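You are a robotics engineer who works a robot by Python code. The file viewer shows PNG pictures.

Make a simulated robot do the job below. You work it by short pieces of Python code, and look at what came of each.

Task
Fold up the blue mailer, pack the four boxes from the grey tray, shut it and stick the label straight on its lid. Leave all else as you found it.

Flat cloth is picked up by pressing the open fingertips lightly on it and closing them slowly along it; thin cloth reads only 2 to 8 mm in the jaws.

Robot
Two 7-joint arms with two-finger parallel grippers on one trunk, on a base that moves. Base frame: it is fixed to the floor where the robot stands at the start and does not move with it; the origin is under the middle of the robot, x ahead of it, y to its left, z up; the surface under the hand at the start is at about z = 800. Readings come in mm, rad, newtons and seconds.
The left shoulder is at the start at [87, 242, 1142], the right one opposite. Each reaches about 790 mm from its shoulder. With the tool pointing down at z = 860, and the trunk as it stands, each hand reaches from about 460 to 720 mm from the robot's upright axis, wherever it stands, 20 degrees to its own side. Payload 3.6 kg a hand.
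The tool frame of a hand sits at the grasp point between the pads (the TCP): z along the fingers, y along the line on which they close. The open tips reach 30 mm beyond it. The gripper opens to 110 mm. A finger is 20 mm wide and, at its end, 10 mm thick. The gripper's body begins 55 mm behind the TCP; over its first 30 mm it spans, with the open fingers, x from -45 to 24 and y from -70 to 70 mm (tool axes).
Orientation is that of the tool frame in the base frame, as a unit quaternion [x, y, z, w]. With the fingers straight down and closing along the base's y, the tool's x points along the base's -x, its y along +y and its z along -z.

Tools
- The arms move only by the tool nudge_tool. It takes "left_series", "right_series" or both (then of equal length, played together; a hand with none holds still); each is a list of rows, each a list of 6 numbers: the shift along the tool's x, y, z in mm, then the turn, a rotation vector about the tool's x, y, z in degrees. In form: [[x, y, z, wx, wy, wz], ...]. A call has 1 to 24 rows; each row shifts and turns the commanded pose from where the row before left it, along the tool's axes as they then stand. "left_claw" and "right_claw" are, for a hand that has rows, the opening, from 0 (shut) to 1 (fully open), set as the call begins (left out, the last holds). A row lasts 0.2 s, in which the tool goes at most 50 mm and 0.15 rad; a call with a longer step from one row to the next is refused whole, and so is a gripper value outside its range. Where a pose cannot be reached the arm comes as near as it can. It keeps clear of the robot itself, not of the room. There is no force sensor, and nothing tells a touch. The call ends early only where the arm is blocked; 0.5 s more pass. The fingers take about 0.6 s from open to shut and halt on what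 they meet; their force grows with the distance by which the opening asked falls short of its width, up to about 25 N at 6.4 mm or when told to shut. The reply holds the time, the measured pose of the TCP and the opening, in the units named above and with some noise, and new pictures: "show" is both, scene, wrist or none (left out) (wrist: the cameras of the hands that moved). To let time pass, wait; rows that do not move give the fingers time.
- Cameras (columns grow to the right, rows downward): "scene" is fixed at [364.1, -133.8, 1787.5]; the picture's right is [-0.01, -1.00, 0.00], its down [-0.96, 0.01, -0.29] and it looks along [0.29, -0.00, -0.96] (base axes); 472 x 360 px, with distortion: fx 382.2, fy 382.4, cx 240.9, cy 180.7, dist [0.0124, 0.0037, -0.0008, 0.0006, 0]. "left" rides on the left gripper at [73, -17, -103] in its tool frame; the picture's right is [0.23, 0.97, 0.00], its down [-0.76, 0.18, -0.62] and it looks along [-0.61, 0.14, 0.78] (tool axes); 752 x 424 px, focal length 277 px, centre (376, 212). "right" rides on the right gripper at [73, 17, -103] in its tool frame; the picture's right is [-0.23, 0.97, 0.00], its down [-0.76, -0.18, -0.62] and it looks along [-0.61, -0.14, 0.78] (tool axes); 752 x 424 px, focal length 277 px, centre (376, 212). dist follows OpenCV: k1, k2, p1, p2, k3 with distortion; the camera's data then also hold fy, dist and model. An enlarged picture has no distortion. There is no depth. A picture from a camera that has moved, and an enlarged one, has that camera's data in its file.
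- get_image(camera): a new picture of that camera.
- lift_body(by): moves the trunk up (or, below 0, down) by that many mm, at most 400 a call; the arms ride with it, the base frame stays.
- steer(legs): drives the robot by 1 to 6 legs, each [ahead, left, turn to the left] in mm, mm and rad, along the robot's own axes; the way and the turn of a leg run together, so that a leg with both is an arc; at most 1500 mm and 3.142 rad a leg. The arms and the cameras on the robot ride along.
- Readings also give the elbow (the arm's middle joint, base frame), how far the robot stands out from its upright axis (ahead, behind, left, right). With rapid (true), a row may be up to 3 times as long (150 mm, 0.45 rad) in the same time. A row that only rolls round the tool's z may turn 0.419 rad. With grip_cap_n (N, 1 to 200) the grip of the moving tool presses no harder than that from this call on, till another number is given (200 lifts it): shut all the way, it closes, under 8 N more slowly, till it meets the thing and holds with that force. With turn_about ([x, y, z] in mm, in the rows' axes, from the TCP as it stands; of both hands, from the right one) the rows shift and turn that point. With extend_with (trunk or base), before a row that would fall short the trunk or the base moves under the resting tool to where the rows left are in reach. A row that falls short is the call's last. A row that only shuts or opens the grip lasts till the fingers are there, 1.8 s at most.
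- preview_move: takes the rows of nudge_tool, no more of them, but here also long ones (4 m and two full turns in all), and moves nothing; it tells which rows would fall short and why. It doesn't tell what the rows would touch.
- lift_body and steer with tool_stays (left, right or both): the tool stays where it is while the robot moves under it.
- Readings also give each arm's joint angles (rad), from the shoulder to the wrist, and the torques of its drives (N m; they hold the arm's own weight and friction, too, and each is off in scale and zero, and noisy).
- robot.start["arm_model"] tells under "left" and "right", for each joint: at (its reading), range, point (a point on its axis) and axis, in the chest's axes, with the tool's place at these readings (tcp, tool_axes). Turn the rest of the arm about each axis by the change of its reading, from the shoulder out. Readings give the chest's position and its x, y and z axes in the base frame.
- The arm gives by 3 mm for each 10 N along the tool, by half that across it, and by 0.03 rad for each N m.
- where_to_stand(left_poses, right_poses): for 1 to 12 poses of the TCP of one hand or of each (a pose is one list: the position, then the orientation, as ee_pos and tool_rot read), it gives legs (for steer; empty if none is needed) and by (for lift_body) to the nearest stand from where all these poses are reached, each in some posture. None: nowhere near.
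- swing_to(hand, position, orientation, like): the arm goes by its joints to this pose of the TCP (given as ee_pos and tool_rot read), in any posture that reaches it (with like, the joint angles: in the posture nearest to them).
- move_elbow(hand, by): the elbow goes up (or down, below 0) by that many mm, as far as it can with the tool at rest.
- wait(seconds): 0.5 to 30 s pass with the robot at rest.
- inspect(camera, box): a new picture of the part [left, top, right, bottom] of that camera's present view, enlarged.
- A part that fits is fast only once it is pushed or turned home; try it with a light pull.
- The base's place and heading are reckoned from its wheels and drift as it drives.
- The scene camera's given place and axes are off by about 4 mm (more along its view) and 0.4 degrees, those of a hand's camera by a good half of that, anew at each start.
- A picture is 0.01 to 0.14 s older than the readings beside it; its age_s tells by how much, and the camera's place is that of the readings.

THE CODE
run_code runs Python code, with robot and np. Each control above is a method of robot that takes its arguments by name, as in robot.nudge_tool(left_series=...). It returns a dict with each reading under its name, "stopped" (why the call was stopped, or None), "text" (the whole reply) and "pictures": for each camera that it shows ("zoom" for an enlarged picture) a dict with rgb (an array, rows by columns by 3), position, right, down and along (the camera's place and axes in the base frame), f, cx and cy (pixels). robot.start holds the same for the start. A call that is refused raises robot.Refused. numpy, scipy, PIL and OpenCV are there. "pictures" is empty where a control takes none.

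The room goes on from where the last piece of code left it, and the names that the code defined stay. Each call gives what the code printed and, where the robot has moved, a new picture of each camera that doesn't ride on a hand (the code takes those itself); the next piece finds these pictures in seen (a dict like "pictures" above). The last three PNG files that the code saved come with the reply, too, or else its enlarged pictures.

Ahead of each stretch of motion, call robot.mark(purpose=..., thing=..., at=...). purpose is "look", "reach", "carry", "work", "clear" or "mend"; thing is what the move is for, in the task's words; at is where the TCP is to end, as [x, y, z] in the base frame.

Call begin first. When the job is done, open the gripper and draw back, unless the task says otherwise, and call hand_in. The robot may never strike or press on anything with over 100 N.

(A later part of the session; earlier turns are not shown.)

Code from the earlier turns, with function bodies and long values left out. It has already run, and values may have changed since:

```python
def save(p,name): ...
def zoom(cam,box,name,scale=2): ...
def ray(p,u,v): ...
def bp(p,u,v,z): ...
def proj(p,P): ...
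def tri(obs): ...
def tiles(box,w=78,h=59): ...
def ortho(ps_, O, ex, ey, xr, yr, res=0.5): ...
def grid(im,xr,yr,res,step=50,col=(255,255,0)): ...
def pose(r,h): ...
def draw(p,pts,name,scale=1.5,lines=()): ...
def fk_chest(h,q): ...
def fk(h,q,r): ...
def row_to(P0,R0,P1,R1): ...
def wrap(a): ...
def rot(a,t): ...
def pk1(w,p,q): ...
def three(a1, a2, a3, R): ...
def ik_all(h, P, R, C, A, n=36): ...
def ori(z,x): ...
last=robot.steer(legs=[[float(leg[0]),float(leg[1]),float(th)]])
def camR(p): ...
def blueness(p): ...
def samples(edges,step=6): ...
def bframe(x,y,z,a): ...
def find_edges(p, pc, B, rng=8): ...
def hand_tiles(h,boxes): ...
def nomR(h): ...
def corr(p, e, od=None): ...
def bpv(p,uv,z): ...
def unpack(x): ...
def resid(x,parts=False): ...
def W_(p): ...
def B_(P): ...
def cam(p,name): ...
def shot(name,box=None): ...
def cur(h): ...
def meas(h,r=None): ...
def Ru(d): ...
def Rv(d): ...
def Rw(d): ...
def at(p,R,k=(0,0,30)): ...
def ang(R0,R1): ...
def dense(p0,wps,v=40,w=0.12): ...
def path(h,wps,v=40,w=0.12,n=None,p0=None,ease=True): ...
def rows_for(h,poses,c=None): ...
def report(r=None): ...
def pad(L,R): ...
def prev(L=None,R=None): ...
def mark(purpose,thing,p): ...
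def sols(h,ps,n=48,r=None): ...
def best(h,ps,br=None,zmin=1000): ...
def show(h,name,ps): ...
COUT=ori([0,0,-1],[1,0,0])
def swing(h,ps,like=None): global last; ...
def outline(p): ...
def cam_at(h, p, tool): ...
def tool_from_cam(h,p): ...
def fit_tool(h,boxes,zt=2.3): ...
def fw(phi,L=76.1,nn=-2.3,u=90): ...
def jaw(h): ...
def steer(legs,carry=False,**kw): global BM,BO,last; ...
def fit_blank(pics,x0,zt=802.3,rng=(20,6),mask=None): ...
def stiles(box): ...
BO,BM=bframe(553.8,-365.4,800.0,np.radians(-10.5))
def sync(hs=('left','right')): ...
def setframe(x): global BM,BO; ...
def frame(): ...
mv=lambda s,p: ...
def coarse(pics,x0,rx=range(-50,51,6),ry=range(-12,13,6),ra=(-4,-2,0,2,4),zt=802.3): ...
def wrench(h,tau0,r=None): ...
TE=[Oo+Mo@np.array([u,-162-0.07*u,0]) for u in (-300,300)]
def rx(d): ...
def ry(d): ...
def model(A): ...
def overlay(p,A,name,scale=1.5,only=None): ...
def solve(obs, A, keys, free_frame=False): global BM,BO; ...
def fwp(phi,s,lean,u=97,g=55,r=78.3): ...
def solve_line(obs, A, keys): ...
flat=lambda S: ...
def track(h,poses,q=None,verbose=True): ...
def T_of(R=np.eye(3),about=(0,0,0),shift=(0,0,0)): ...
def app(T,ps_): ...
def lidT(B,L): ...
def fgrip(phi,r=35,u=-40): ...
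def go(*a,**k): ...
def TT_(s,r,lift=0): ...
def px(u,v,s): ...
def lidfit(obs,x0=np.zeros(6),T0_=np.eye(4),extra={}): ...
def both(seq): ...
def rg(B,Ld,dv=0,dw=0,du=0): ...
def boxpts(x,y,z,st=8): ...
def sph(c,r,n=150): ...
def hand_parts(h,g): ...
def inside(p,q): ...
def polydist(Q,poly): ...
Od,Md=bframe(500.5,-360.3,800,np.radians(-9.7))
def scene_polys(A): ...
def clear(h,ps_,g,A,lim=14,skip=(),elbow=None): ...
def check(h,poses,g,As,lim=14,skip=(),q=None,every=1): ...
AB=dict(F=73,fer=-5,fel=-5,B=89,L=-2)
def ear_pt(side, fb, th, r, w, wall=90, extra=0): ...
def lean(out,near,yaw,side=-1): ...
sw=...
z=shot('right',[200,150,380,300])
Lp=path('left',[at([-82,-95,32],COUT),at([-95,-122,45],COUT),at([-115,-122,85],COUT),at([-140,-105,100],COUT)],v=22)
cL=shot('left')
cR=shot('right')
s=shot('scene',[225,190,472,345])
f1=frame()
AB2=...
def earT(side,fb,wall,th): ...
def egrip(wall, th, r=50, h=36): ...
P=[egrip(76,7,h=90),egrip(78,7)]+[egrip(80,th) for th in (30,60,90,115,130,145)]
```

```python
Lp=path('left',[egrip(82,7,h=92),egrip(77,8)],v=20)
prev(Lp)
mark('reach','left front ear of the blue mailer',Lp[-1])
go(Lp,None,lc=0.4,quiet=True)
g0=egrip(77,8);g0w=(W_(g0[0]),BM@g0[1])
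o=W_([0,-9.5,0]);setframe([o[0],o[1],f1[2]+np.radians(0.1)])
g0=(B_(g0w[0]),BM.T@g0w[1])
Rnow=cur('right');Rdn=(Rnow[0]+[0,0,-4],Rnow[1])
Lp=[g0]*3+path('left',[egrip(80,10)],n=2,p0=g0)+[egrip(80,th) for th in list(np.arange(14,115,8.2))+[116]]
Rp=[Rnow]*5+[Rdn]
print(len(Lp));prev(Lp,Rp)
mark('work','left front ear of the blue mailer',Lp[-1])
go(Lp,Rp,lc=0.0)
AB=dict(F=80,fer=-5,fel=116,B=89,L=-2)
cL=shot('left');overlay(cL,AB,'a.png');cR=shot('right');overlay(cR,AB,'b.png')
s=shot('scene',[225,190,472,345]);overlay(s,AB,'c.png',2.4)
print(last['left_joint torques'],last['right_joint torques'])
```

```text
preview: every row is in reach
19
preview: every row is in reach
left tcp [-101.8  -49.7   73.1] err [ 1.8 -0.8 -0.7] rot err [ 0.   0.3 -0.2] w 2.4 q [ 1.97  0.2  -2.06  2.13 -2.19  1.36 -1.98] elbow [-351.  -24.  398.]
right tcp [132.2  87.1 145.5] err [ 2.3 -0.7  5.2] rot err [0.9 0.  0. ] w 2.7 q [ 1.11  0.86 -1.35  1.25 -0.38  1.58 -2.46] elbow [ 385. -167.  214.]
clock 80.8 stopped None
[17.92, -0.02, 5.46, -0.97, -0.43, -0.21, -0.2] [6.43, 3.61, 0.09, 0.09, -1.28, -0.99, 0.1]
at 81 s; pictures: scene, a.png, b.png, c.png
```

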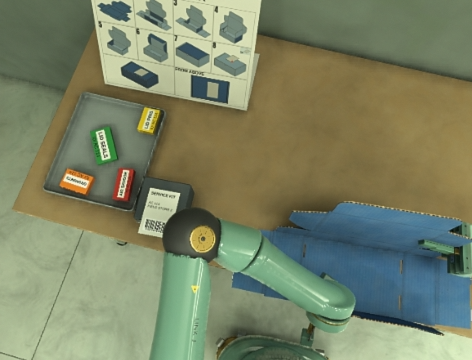

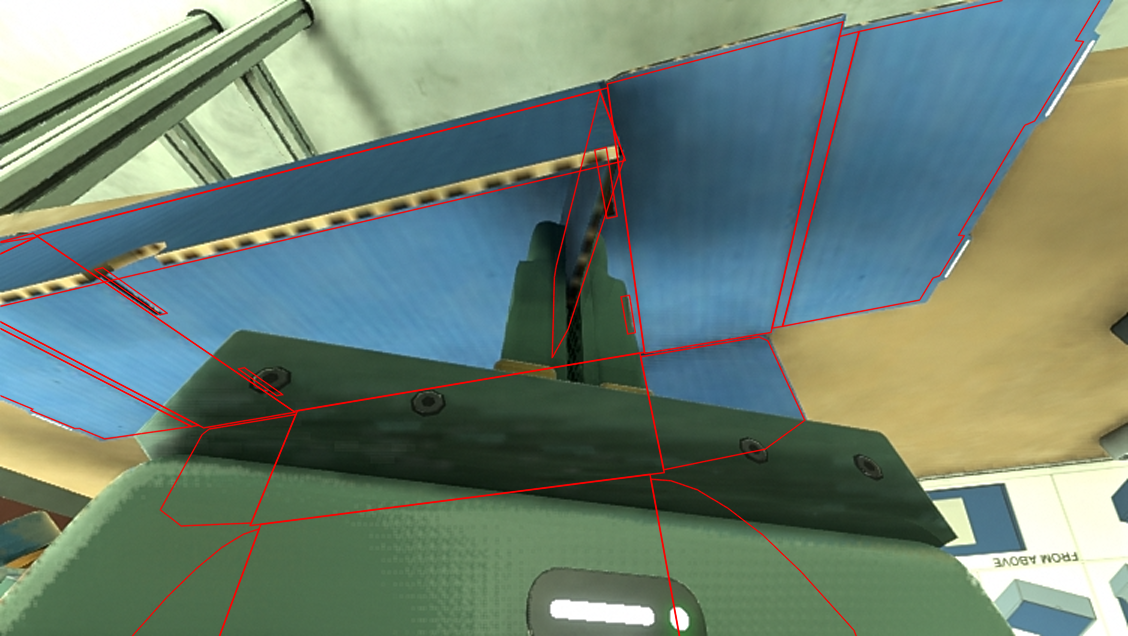

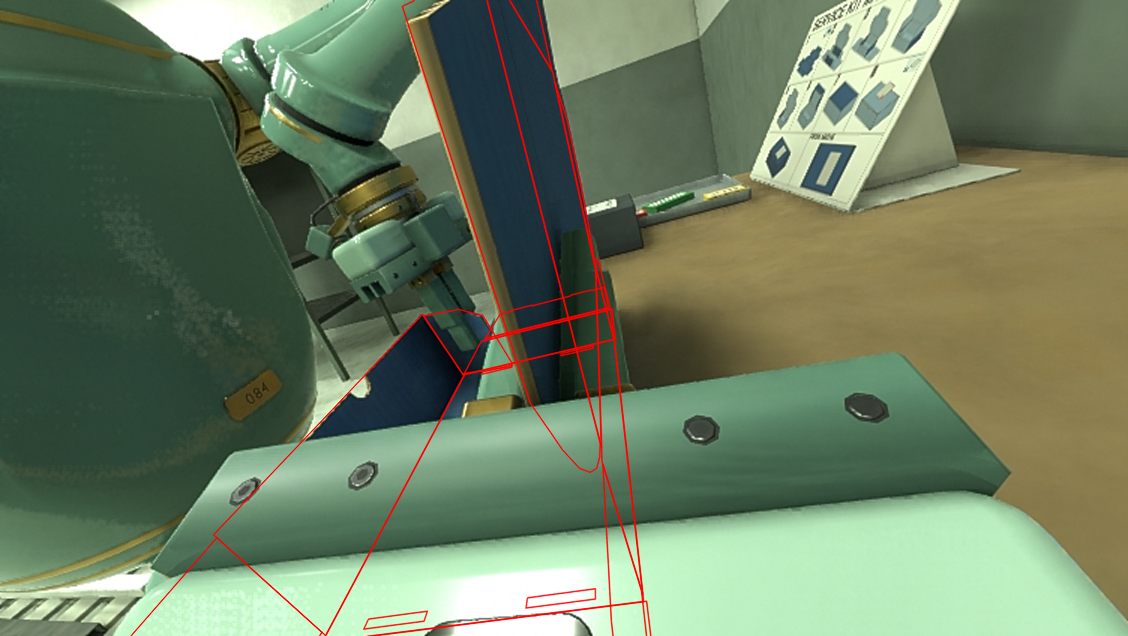

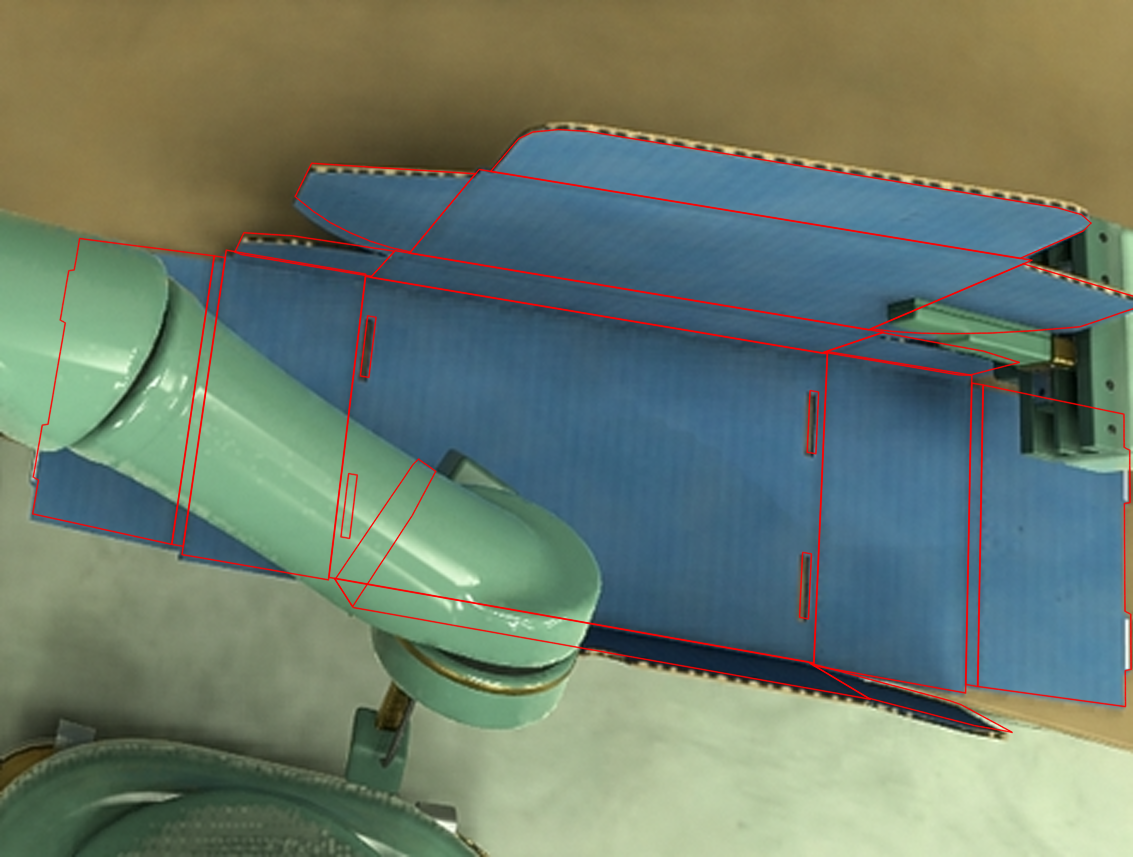

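```python
Lp=[egrip(80,th) for th in (123,131,139,145,148)]
prev(Lp)
go(Lp,None)
AB=dict(F=80,fer=-5,fel=148,B=89,L=-2)
cL=shot('left');overlay(cL,AB,'a.png');cR=shot('right');overlay(cR,AB,'b.png')
print(last['left_joint torques'],last['right_joint torques'])
```

```text
preview: every row is in reach
left tcp [-83.3 -69.5  69.6] err [-0.2 -2.4 -1. ] rot err [0.3 0.4 0.1] w 2.4 q [ 2.03  0.07 -2.11  2.12 -2.12  1.27 -2.4 ] elbow [-309.  -24.  416.]
right tcp [132.2  87.  145.5] err [ 2.3 -0.8  5.2] rot err [0.9 0.1 0.2] w 2.7 q [ 1.11  0.86 -1.35  1.25 -0.39  1.59 -2.46] elbow [ 385. -167.  214.]
clock 82.1 stopped None
[17.15, 0.75, 6.34, -2.05, -0.48, -0.43, -0.21] [6.06, 3.14, 0.34, 0.15, -1.17, -1.01, 0.09]
at 82 s; pictures: scene, a.png, b.png
```

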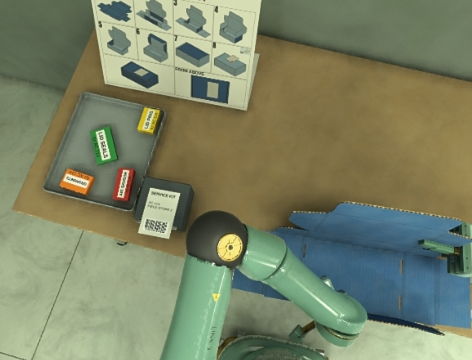

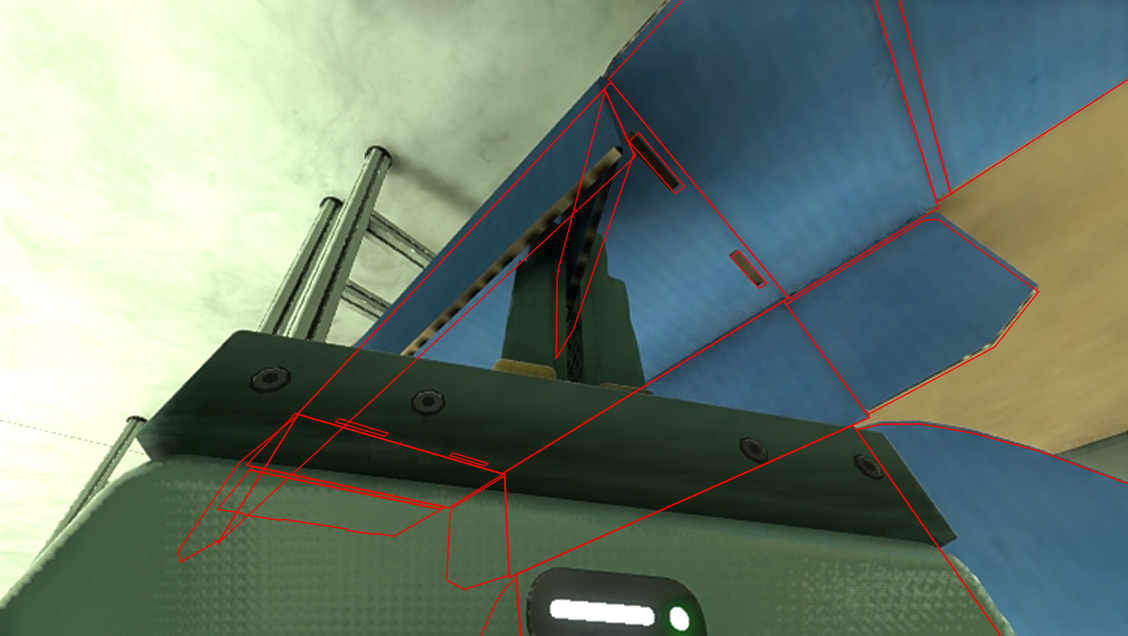

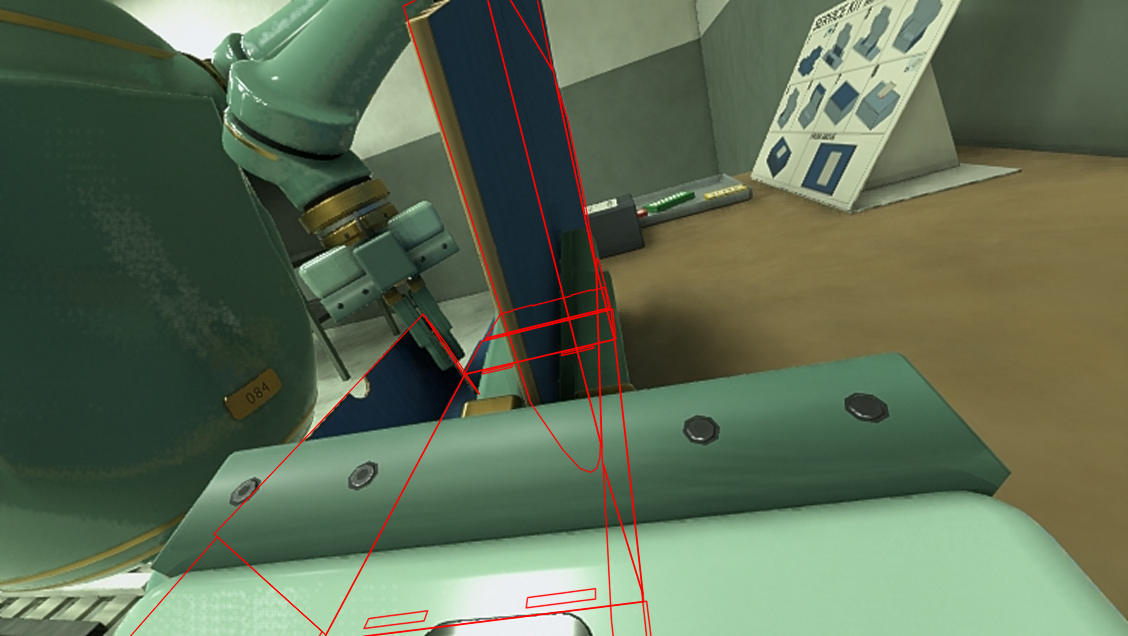

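```python
base_=rg(89,-4);ROFF=cur('right')[0]-base_[0];RROT=cur('right')[1]@base_[1].T;print(ROFF)
def rh(B,L,d=(0,0,0)):
    p=rg(B,L);return (p[0]+ROFF+np.array(d),RROT@p[1])
Lp=[egrip(80,th) for th in (144,136,128,120,112,104,96)]
mark('work','left front ear of the blue mailer',Lp[-1])
go(Lp,None,quiet=True)
Lp=path('left',[egrip(78,84,h=50),egrip(78,74,h=95),at([-160,-30,104],lean(8,4,30))],v=24)
mark('clear','left front ear of the blue mailer',Lp[-1])
go([cur('left')]+Lp,None,lc=0.3,quiet=True)
cL=shot('left');AB=dict(F=73,fer=-5,fel=74,B=89,L=-2);overlay(cL,AB,'a.png');cR=shot('right');overlay(cR,AB,'b.png')
AB=dict(F=73,fer=-5,fel=74,B=80,L=2)
P2=[at([-205,10,85],lean(25,0,42)),at([-228,65,56],lean(42,0,52)),at([-226,106,50],lean(48,0,55)),at([-200,116,48],lean(48,0,55))]
q=check('left',path('left',P2,v=35),0,AB,every=2)
P3=[at(ear_pt(-1,1,th,60,47,80),lean(a,b_,c_)) for th,a,b_,c_ in sw]
q=check('left',P3,0,[dict(AB,bel=s_[0]) for s_ in sw],q=q,lim=20)
```

```text
[-0.591  -0.9877 -4.    ]
0 [-168.  -26.  102.] q [ 1.9  0.7 -1.9  2.2 -2.   1.4 -1.4] m 0.28 
2 [-194.   -4.   92.] q [ 1.8  0.9 -1.8  2.2 -1.9  1.3 -1.5] m 0.34 
4 [-215.   24.   77.] q [ 1.6  1.  -1.6  2.  -1.8  1.2 -1.7] m 0.47 
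6 [-228.   59.   58.] q [ 1.5  1.  -1.7  1.8 -1.4  1.  -1.9] m 0.68 
8 [-219.  112.   49.] q [ 1.5  0.9 -1.7  1.5 -1.2  1.  -2.2] m 0.83 
9 [-200.  116.   48.] q [ 1.5  0.8 -1.6  1.5 -1.2  1.  -2.1] m 0.88 f+/bel:11
0 [-187.   89.   47.] q [ 1.4  0.9 -1.6  1.7 -1.3  0.9 -2. ] m 0.85 f+/bel:1 f-/bel:7
1 [-184.   69.   47.] q [ 1.4  1.  -1.6  1.8 -1.5  0.8 -1.9] m 0.67 f+/bel:5 f-/bel:8
2 [-173.   50.   47.] q [ 1.4  1.  -1.6  2.  -2.   0.8 -1.6] m 0.47 f+/bel:8 f-/bel:6
3 [-155.   36.   47.] q [ 1.5  0.9 -1.7  2.2 -2.4  0.9 -1.4] m 0.35 f+/bel:8 f-/bel:2
4 [-134.   29.   47.] q [ 1.6  0.7 -1.8  2.2 -2.6  1.1 -1.4] m 0.29 f+/bel:10 f-/bel:2
5 [-114.   29.   47.] q [ 1.8  0.5 -1.9  2.2 -2.6  1.2 -1.4] m 0.28 f+/bel:14 f-/bel:5
6 [-95.  36.  47.] q [ 1.9  0.4 -2.   2.1 -2.5  1.2 -1.4] m 0.34 f+/bel:11 f-/bel:4
7 [-82.  46.  47.] q [ 1.9  0.3 -2.1  2.  -2.4  1.2 -1.5] m 0.42 f+/bel:8 f-/bel:4
8 [-74.  55.  47.] q [ 1.9  0.3 -2.1  2.  -2.4  1.2 -1.5] m 0.44 f+/bel:7 f-/bel:4
at 86 s; pictures: scene, a.png, b.png
```

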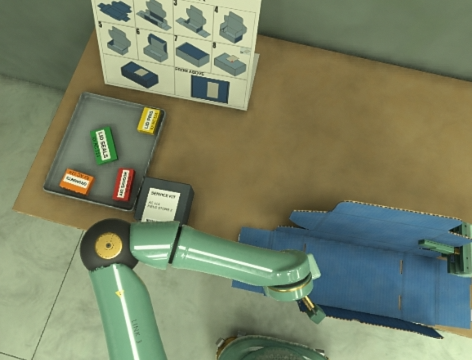

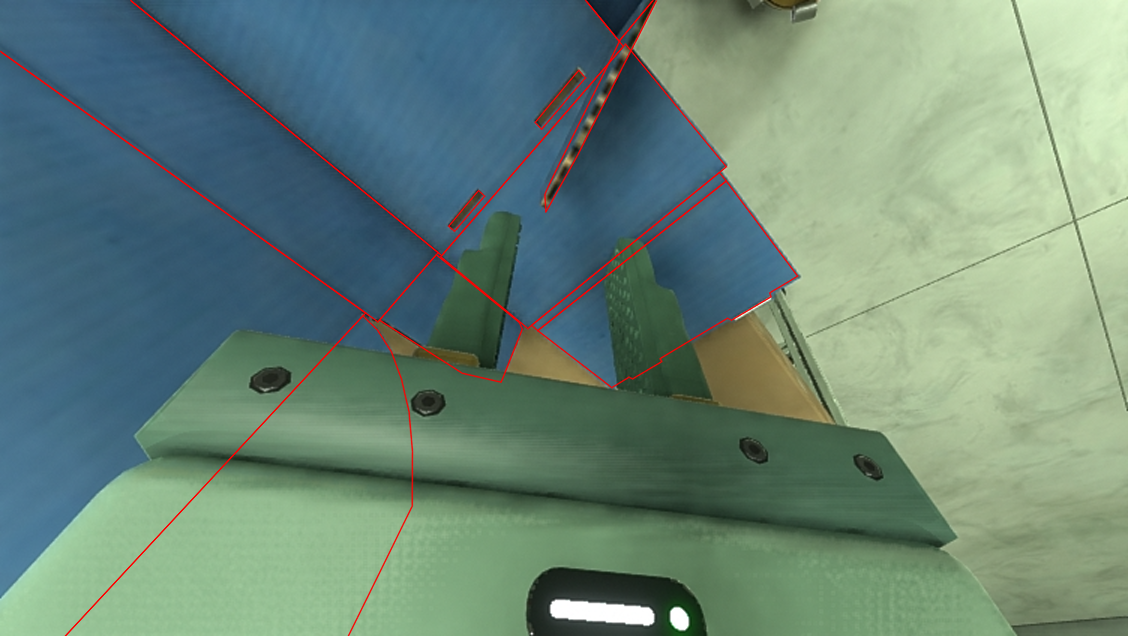

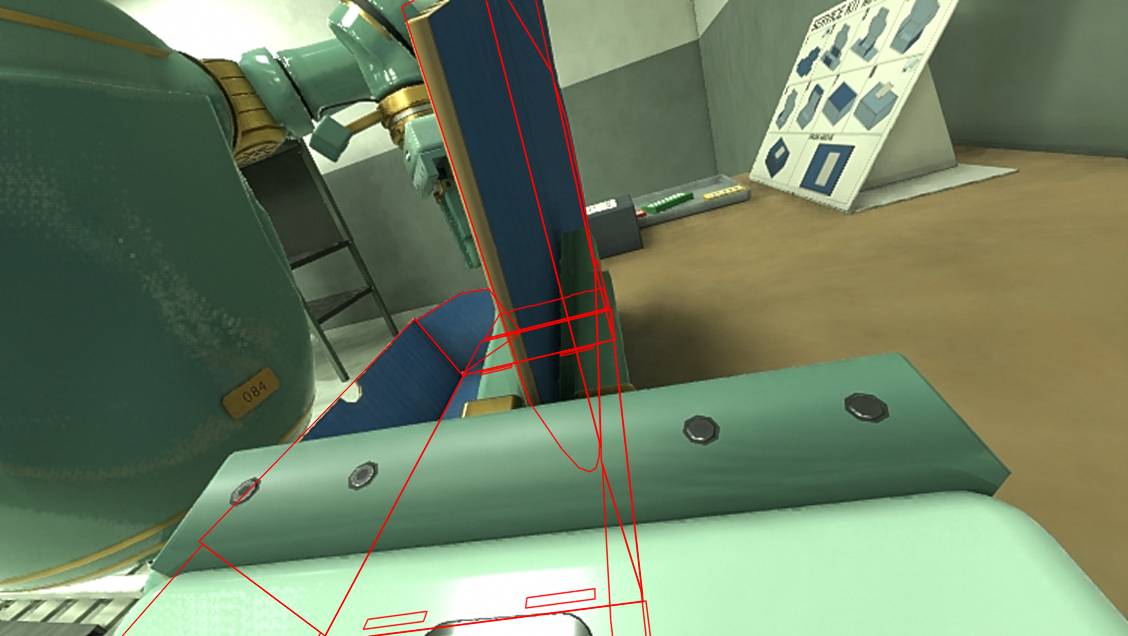

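```python
La=path('left',P2,v=35)
Lb=path('left',P3,v=16,w=0.13,p0=La[-1])
Rp=[rh(*a) for a in ((88,-4),(86,-3),(84,-2),(82,-1),(80,0))]
print(len(La),len(Lb));prev(La+Lb,Rp)
mark('reach','left back ear of the blue mailer',La[-1])
go(La,Rp,lc=0.0)
cL=shot('left');overlay(cL,AB,'a.png')
mark('work','left back ear of the blue mailer',Lb[-1])
go(Lb,None)
cL=shot('left');overlay(cL,dict(AB,bel=155),'b.png')
s=shot('scene',[225,190,472,345]);overlay(s,dict(AB,bel=155),'c.png',2.4)
print(last['left_joint torques'],last['right_joint torques'])
```

```text
10 16
preview: every row is in reach
left tcp [-221.3  116.    69.2] err [1.  0.  1.1] rot err [ 0.1  0.  -0.2] w 0.0 q [ 1.4   0.85 -1.54  1.53 -1.27  1.02 -2.1 ] elbow [-531. -109.  271.]
right tcp [131.8 105.9 144.2] err [1.9 0.2 5.8] rot err [ 0.6  0.  -0.1] w 2.7 q [ 1.13  0.81 -1.36  1.16 -0.38  1.6  -2.37] elbow [ 373. -161.  213.]
clock 88.9 stopped None
left tcp [-77.8  44.7  73.3] err [ 1.6  0.8 -1.1] rot err [-0.1  0.3  0.2] w 0.0 q [ 1.79  0.3  -1.95  1.96 -2.5   1.34 -1.65] elbow [-379.  -21.  349.]
right tcp [132.1 105.8 144.1] err [2.2 0.2 5.7] rot err [0.5 0.1 0.1] w 2.7 q [ 1.13  0.8  -1.37  1.15 -0.38  1.61 -2.37] elbow [ 371. -159.  214.]
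clock 92.3 stopped None
[18.16, 0.48, 6.8, -0.23, -0.56, -0.28, -0.18] [7.36, 3.54, 0.46, 0.49, -1.28, -0.79, 0.01]
at 92 s; pictures: scene, a.png, b.png, c.png
```

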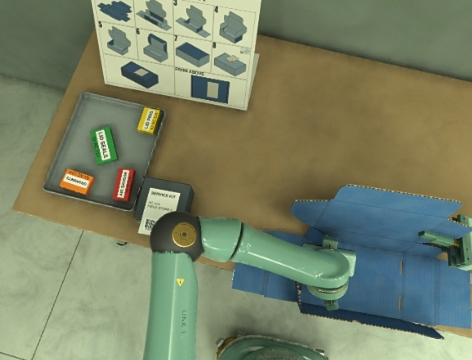

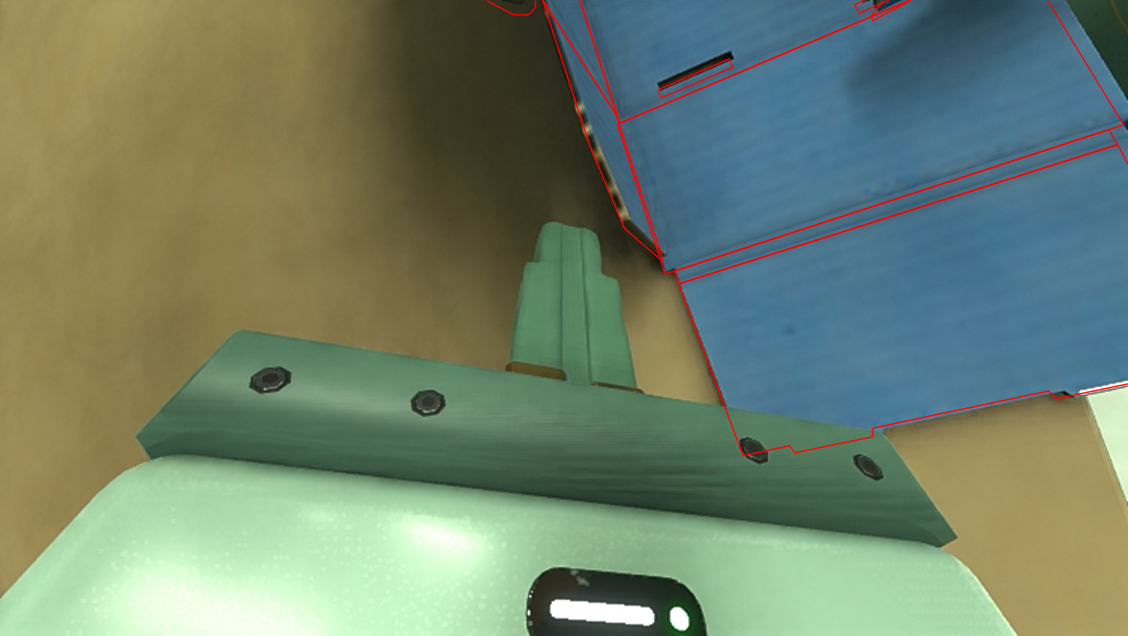

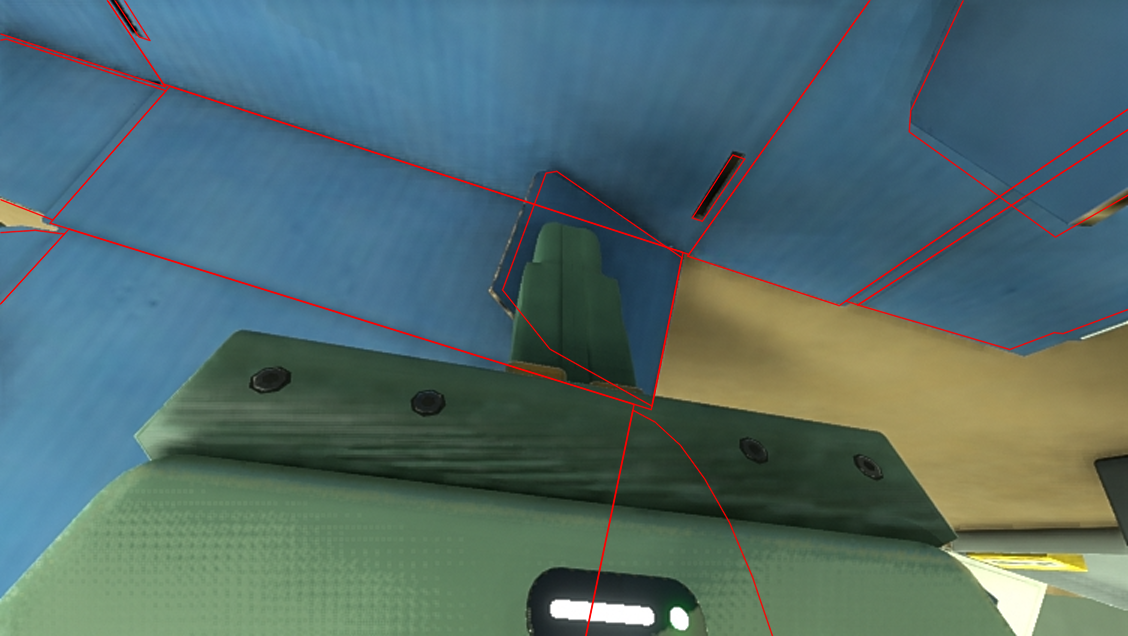

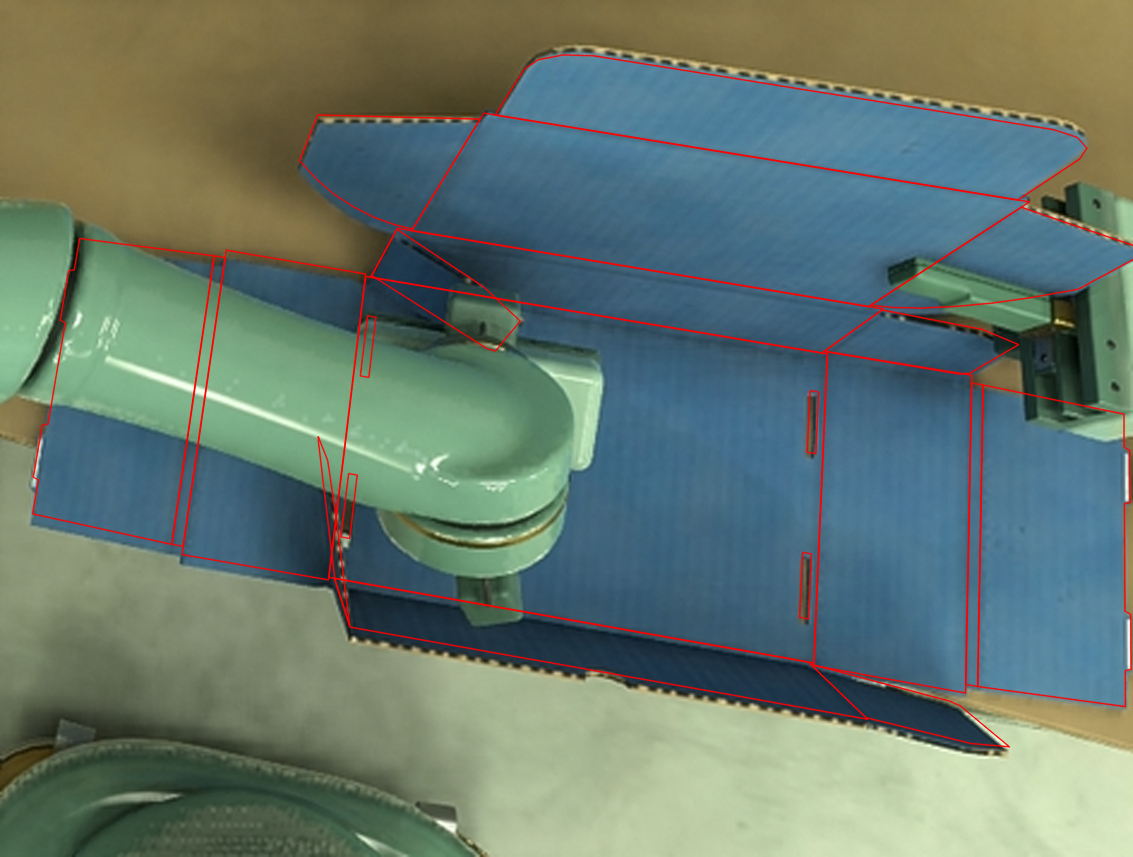

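```python
cL=shot('left')
AB=solve([(cL,*px(695,216,1.5),'slotl1',1),(cL,*px(734,153,1.5),'slotl1',0),(cL,*px(1025,353,1.5),'Il',10),(cL,*px(137,34,1.5),'slotr1',1)],dict(AB,bel=80),[],True)
print([B_(p).round() for p in TE])
def sidepose(side,rho,psi,lam,v,near=0,g=0):
    R=lean(lam,0,0,side)
    R=Rw(-side*near)@R if near else R
    p=np.array([side*(128.5+rho*np.cos(np.radians(psi))),v,1.5+rho*np.sin(np.radians(psi))])
    sy=np.sign(-(side)*(R[0,1]))        # the finger on the box's side
    return at(p,R,(0,sy*(g/2+10),30))
Pb=[at(ear_pt(-1,1,th,60,47,80),lean(a,b_,c_*0.3)) for th,a,b_,c_ in ((150,10,22,0),(135,12,21,5),(115,16,19,10),(95,21,16,18),(75,26,12,28))]
Pc=[at([-200,20,55],lean(33,6,8)),at([-280,-45,50],Rw(8)@lean(42,0,0)),sidepose(-1,180,4,45,-76,12),sidepose(-1,172,-9,45,-75,12),sidepose(-1,142,-12.5,45,-73,12)]
La=path('left',Pb+Pc,v=28)
q=check('left',La,0,AB,lim=16,skip=('bel',))
prev(La)
```

```text
{} frame [ 440.9 -412.4] -4.73 rms 5.22
[array([-369.,  -30.,    0.]), array([ 225., -125.,    0.])]
0 [-79.  45.  47.] q [ 1.8  0.3 -2.   2.  -2.5  1.3 -1.6] m 0.38 
1 [-98.  34.  47.] q [ 1.8  0.4 -2.   2.  -2.5  1.3 -1.5] m 0.34 
2 [-121.   29.   47.] q [ 1.8  0.6 -2.   2.1 -2.5  1.2 -1.5] m 0.37 
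3 [-140.   31.   47.] q [ 1.7  0.7 -1.9  2.1 -2.4  1.1 -1.6] m 0.38 
4 [-160.   35.   47.] q [ 1.7  0.8 -1.9  2.1 -2.2  0.9 -1.7] m 0.41 
5 [-185.   27.   53.] q [ 1.7  0.9 -1.8  2.1 -2.1  0.9 -1.9] m 0.39 
6 [-209.   16.   55.] q [ 1.6  1.1 -1.8  2.2 -1.9  0.9 -2. ] m 0.36 
7 [-232.    0.   55.] q [ 1.6  1.2 -1.8  2.2 -1.9  0.8 -2.1] m 0.31 
8 [-253.  -19.   54.] q [ 1.7  1.3 -2.   2.3 -1.8  0.7 -2.2] m 0.26 
9 [-272.  -37.   51.] q [ 1.8  1.4 -2.1  2.3 -1.7  0.6 -2.3] m 0.22 
10 [-290.  -54.   45.] q [ 1.4  1.5 -1.8  2.3 -1.7  0.6 -2.4] m 0.2 
11 [-308.  -71.   27.] q [ 1.2  1.5 -1.6  2.3 -1.6  0.5 -2.5] m 0.2 
12 [-315.  -77.    4.] q [ 0.6  1.5 -1.2  2.3 -1.6  0.4 -2.6] m 0.24 
13 [-309.  -77.  -27.] q [ 0.7  1.5 -1.4  2.2 -1.6  0.4 -2.6] m 0.31 
14 [-291.  -76.  -35.] q [ 0.8  1.4 -1.5  2.2 -1.8  0.4 -2.4] m 0.32 f-/Il:11
15 [-274.  -74.  -36.] q [ 0.8  1.3 -1.5  2.2 -1.9  0.4 -2.2] m 0.3 f+/Il:16 f-/Il:1
preview: every row is in reach
at 92 s; pictures: scene
```

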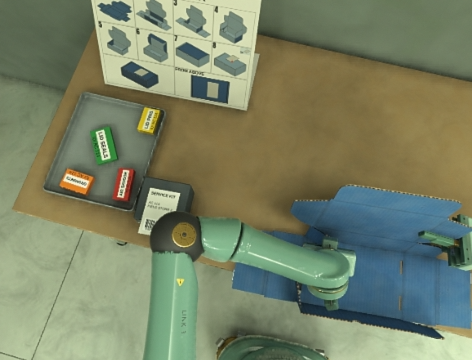

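```python
setframe([418.5,-405.4,np.radians(-9.6)])
AB=solve([(cL,*px(695,216,1.5),'slotl1',3),(cL,*px(734,153,1.5),'slotl1',0),(cL,*px(1025,353,1.5),'Il',10),(cL,*px(137,34,1.5),'slotr1',3)],dict(AB,bel=80),[],True)
print([B_(p).round() for p in TE],'edge by camera',B_(bp(cL,*px(1128,330,1.5),800)))
Pc=[at([-200,22,55],lean(30,4,8)),at([-280,-40,50],lean(35,0,0)),sidepose(-1,180,4,36,-74,3),sidepose(-1,174,-9,36,-73,3),sidepose(-1,147,-13,36,-72,3)]
La=path('left',Pb+Pc,v=28)
q=check('left',La,0,AB,lim=16,skip=('bel',))
prev(La)
```

```text
{} frame [ 416.4 -404.6] -9.52 rms 1.34
[array([-361.,  -35.,    0.]), array([239., -80.,   0.])] edge by camera [-309.5915   48.9578    0.    ]
0 [-81.  46.  47.] q [ 1.8  0.3 -2.   2.  -2.5  1.3 -1.6] m 0.36 
1 [-102.   32.   47.] q [ 1.8  0.5 -2.   2.1 -2.5  1.3 -1.5] m 0.34 
2 [-124.   29.   47.] q [ 1.8  0.6 -2.   2.2 -2.5  1.1 -1.6] m 0.35 
3 [-142.   32.   47.] q [ 1.8  0.7 -2.   2.2 -2.3  1.  -1.6] m 0.36 
4 [-162.   35.   48.] q [ 1.7  0.8 -1.9  2.1 -2.2  0.9 -1.8] m 0.39 
5 [-187.   27.   53.] q [ 1.7  0.9 -1.8  2.1 -2.   0.9 -2. ] m 0.4 
6 [-211.   17.   55.] q [ 1.7  1.  -1.9  2.1 -1.8  0.9 -2.2] m 0.4 
7 [-233.    3.   55.] q [ 1.8  1.1 -2.   2.1 -1.7  0.8 -2.3] m 0.36 
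8 [-254.  -16.   53.] q [ 1.7  1.2 -1.9  2.2 -1.7  0.9 -2.5] m 0.33 
9 [-273.  -34.   51.] q [ 1.8  1.3 -2.   2.2 -1.6  0.9 -2.6] m 0.3 
10 [-292.  -50.   45.] q [ 1.9  1.4 -2.2  2.2 -1.6  0.8 -2.7] m 0.28 
11 [-309.  -68.   27.] q [ 1.5  1.5 -1.9  2.2 -1.6  0.9 -2.8] m 0.25 
12 [-316.  -74.    5.] q [ 1.3  1.5 -1.8  2.2 -1.6  0.8 -2.8] m 0.23 
13 [-312.  -74.  -25.] q [ 1.1  1.4 -1.6  2.2 -1.7  0.7 -2.8] m 0.24 
14 [-296.  -73.  -36.] q [ 1.1  1.4 -1.6  2.2 -1.7  0.7 -2.7] m 0.32 f-/Il:11
15 [-280.  -72.  -37.] q [ 1.1  1.3 -1.6  2.2 -1.8  0.7 -2.6] m 0.35 f+/Il:15 f-/Il:1
preview: every row is in reach
at 92 s; pictures: scene
```

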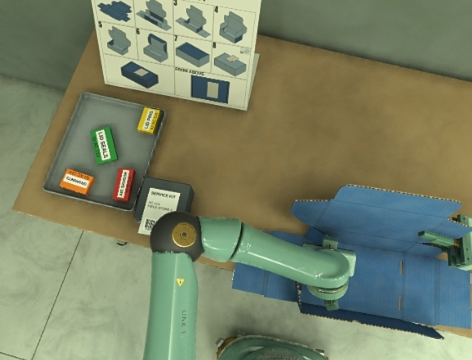

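```python
Pc=[at([-200,22,55],lean(30,4,8)),at([-280,-40,50],lean(35,0,0)),sidepose(-1,180,4,36,-73,3),sidepose(-1,174,-9,36,-71,3),sidepose(-1,149,-13.5,36,-69,3)]
La=path('left',Pb+Pc,v=28)
mark('reach','left side wall of the blue mailer',La[-1])
go(La,None)
AB=dict(F=73,fer=-5,fel=74,bel=80,B=80,L=2)
cL=shot('left');overlay(cL,AB,'a.png');cR=shot('right');overlay(cR,AB,'b.png')
s=shot('scene',[215,190,400,330]);overlay(s,AB,'c.png',2.4)
```

```text
left tcp [-297.6  -72.   -14.8] err [ 1.4 -1.7  0.1] rot err [ 0.1 -0.1  0.2] w 0.0 q [ 1.47  1.29 -2.03  2.17 -1.74  0.59 -2.54] elbow [-611. -209.  300.]
right tcp [132.6 107.7 144.1] err [2.1 0.1 5.7] rot err [ 0.6  0.  -0.1] w 2.7 q [ 1.13  0.82 -1.35  1.18 -0.38  1.59 -2.36] elbow [ 375. -159.  212.]
clock 96.0 stopped None
at 96 s; pictures: scene, a.png, b.png, c.png
```

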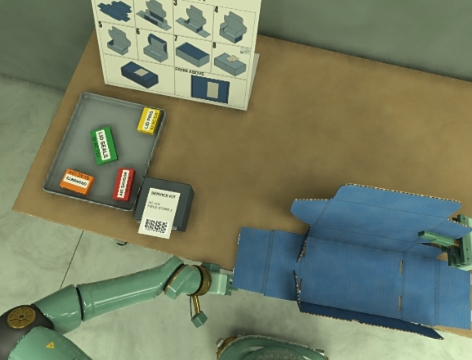

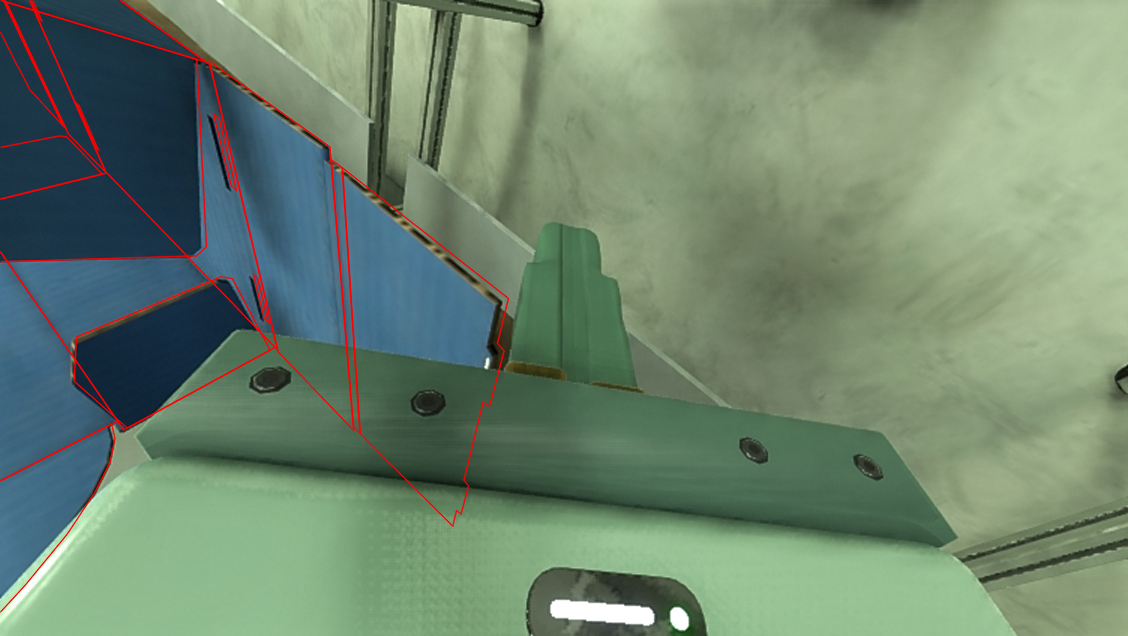

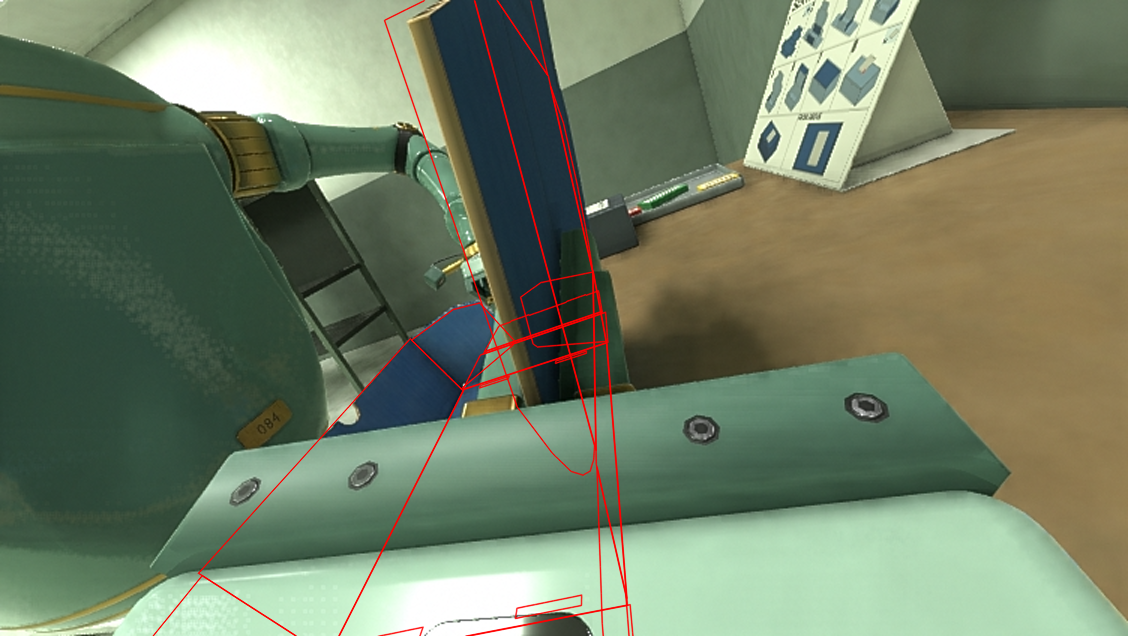

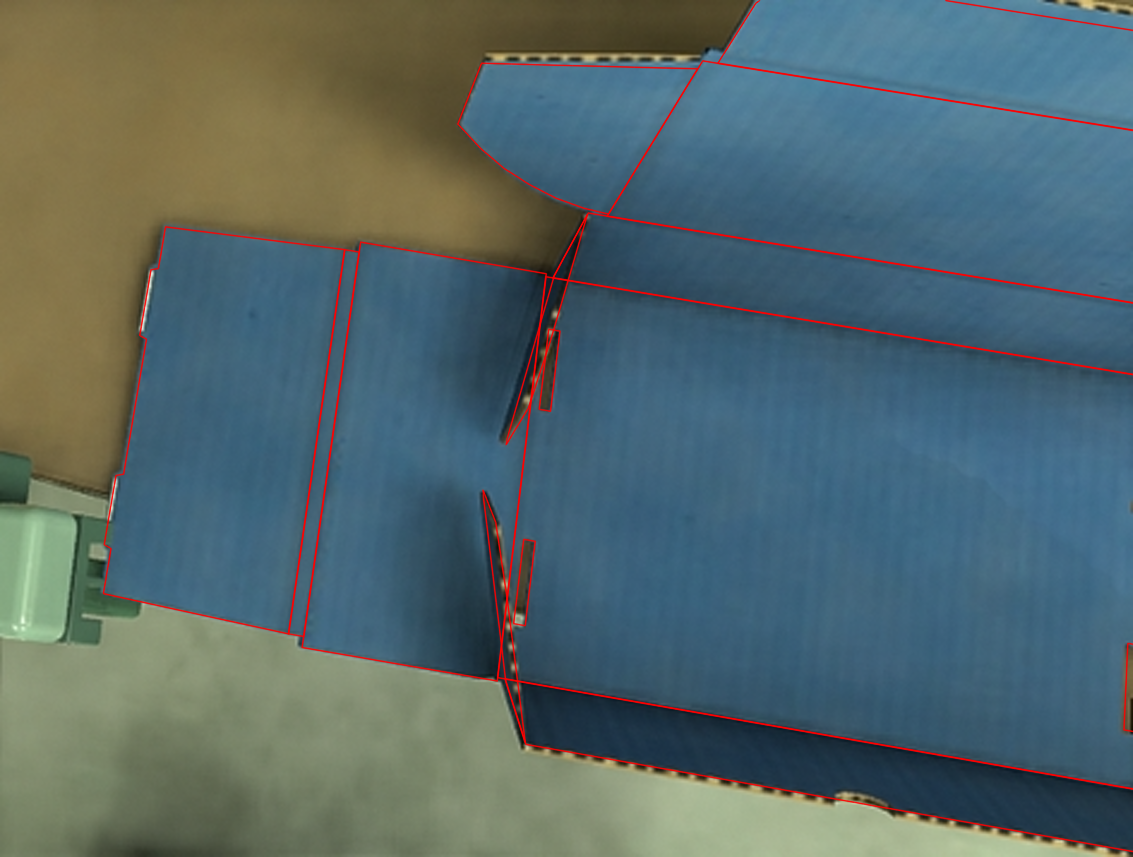

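```python
S1=[(147,-11,36,-69),(144,-5,37,-68),(141,2,38,-66),(138,10,40,-60),(135,18,43,-53),(133,26,46,-46),(132,34,49,-40),(131,41,51,-35),(130,45,52,-32)]
La=[sidepose(-1,*a,2) for a in S1]
q=check('left',La,0,[dict(AB,Sl=max(a[1]+3,0)) for a in S1],lim=14,skip=('Il',))
t=robot.preview_move(left_series=rows_for('left',La)[0])['text'];print(t)
if 'every row' in t:
    mark('work','left side wall of the blue mailer',La[-1])
    go(La,None)
    AB=dict(AB,Sl=46)
    cL=shot('left');overlay(cL,AB,'a.png');cR=shot('right');overlay(cR,AB,'b.png')
    s=shot('scene',[215,190,400,330]);overlay(s,AB,'c.png',2.4)
```

```text
0 [-281.  -69.  -32.] q [ 1.4  1.3 -1.9  2.2 -1.7  0.7 -2.6] m 0.33 
1 [-280.  -68.  -17.] q [ 1.5  1.3 -2.   2.2 -1.7  0.7 -2.6] m 0.31 
2 [-277.  -66.    0.] q [ 1.6  1.3 -2.   2.2 -1.6  0.7 -2.6] m 0.28 
3 [-272.  -60.   19.] q [ 1.7  1.3 -2.1  2.2 -1.5  0.7 -2.7] m 0.27 
4 [-264.  -53.   36.] q [ 1.7  1.3 -2.1  2.2 -1.4  0.7 -2.7] m 0.26 
5 [-255.  -46.   53.] q [ 1.8  1.3 -2.1  2.2 -1.3  0.7 -2.8] m 0.2 
6 [-244.  -40.   68.] q [ 1.8  1.3 -2.1  2.2 -1.2  0.6 -2.9] m 0.15 
7 [-234.  -35.   80.] q [ 1.5  1.3 -1.8  2.2 -1.3  0.7 -2.8] m 0.19 
8 [-227.  -32.   86.] q [ 1.5  1.3 -1.7  2.2 -1.3  0.7 -2.8] m 0.2 
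every row is in reach
left tcp [-247.9  -33.2  104. ] err [ 2.3 -0.1 -0. ] rot err [ 0.1  0.2 -0.2] w 0.0 q [ 1.55  1.31 -1.79  2.22 -1.26  0.7  -2.81] elbow [-615. -210.  313.]
right tcp [132.2 108.7 144.5] err [1.7 1.1 6.1] rot err [ 0.5  0.3 -0.2] w 2.7 q [ 1.13  0.82 -1.35  1.18 -0.37  1.58 -2.36] elbow [ 379. -159.  209.]
clock 98.3 stopped None
at 98 s; pictures: scene, a.png, b.png, c.png
```

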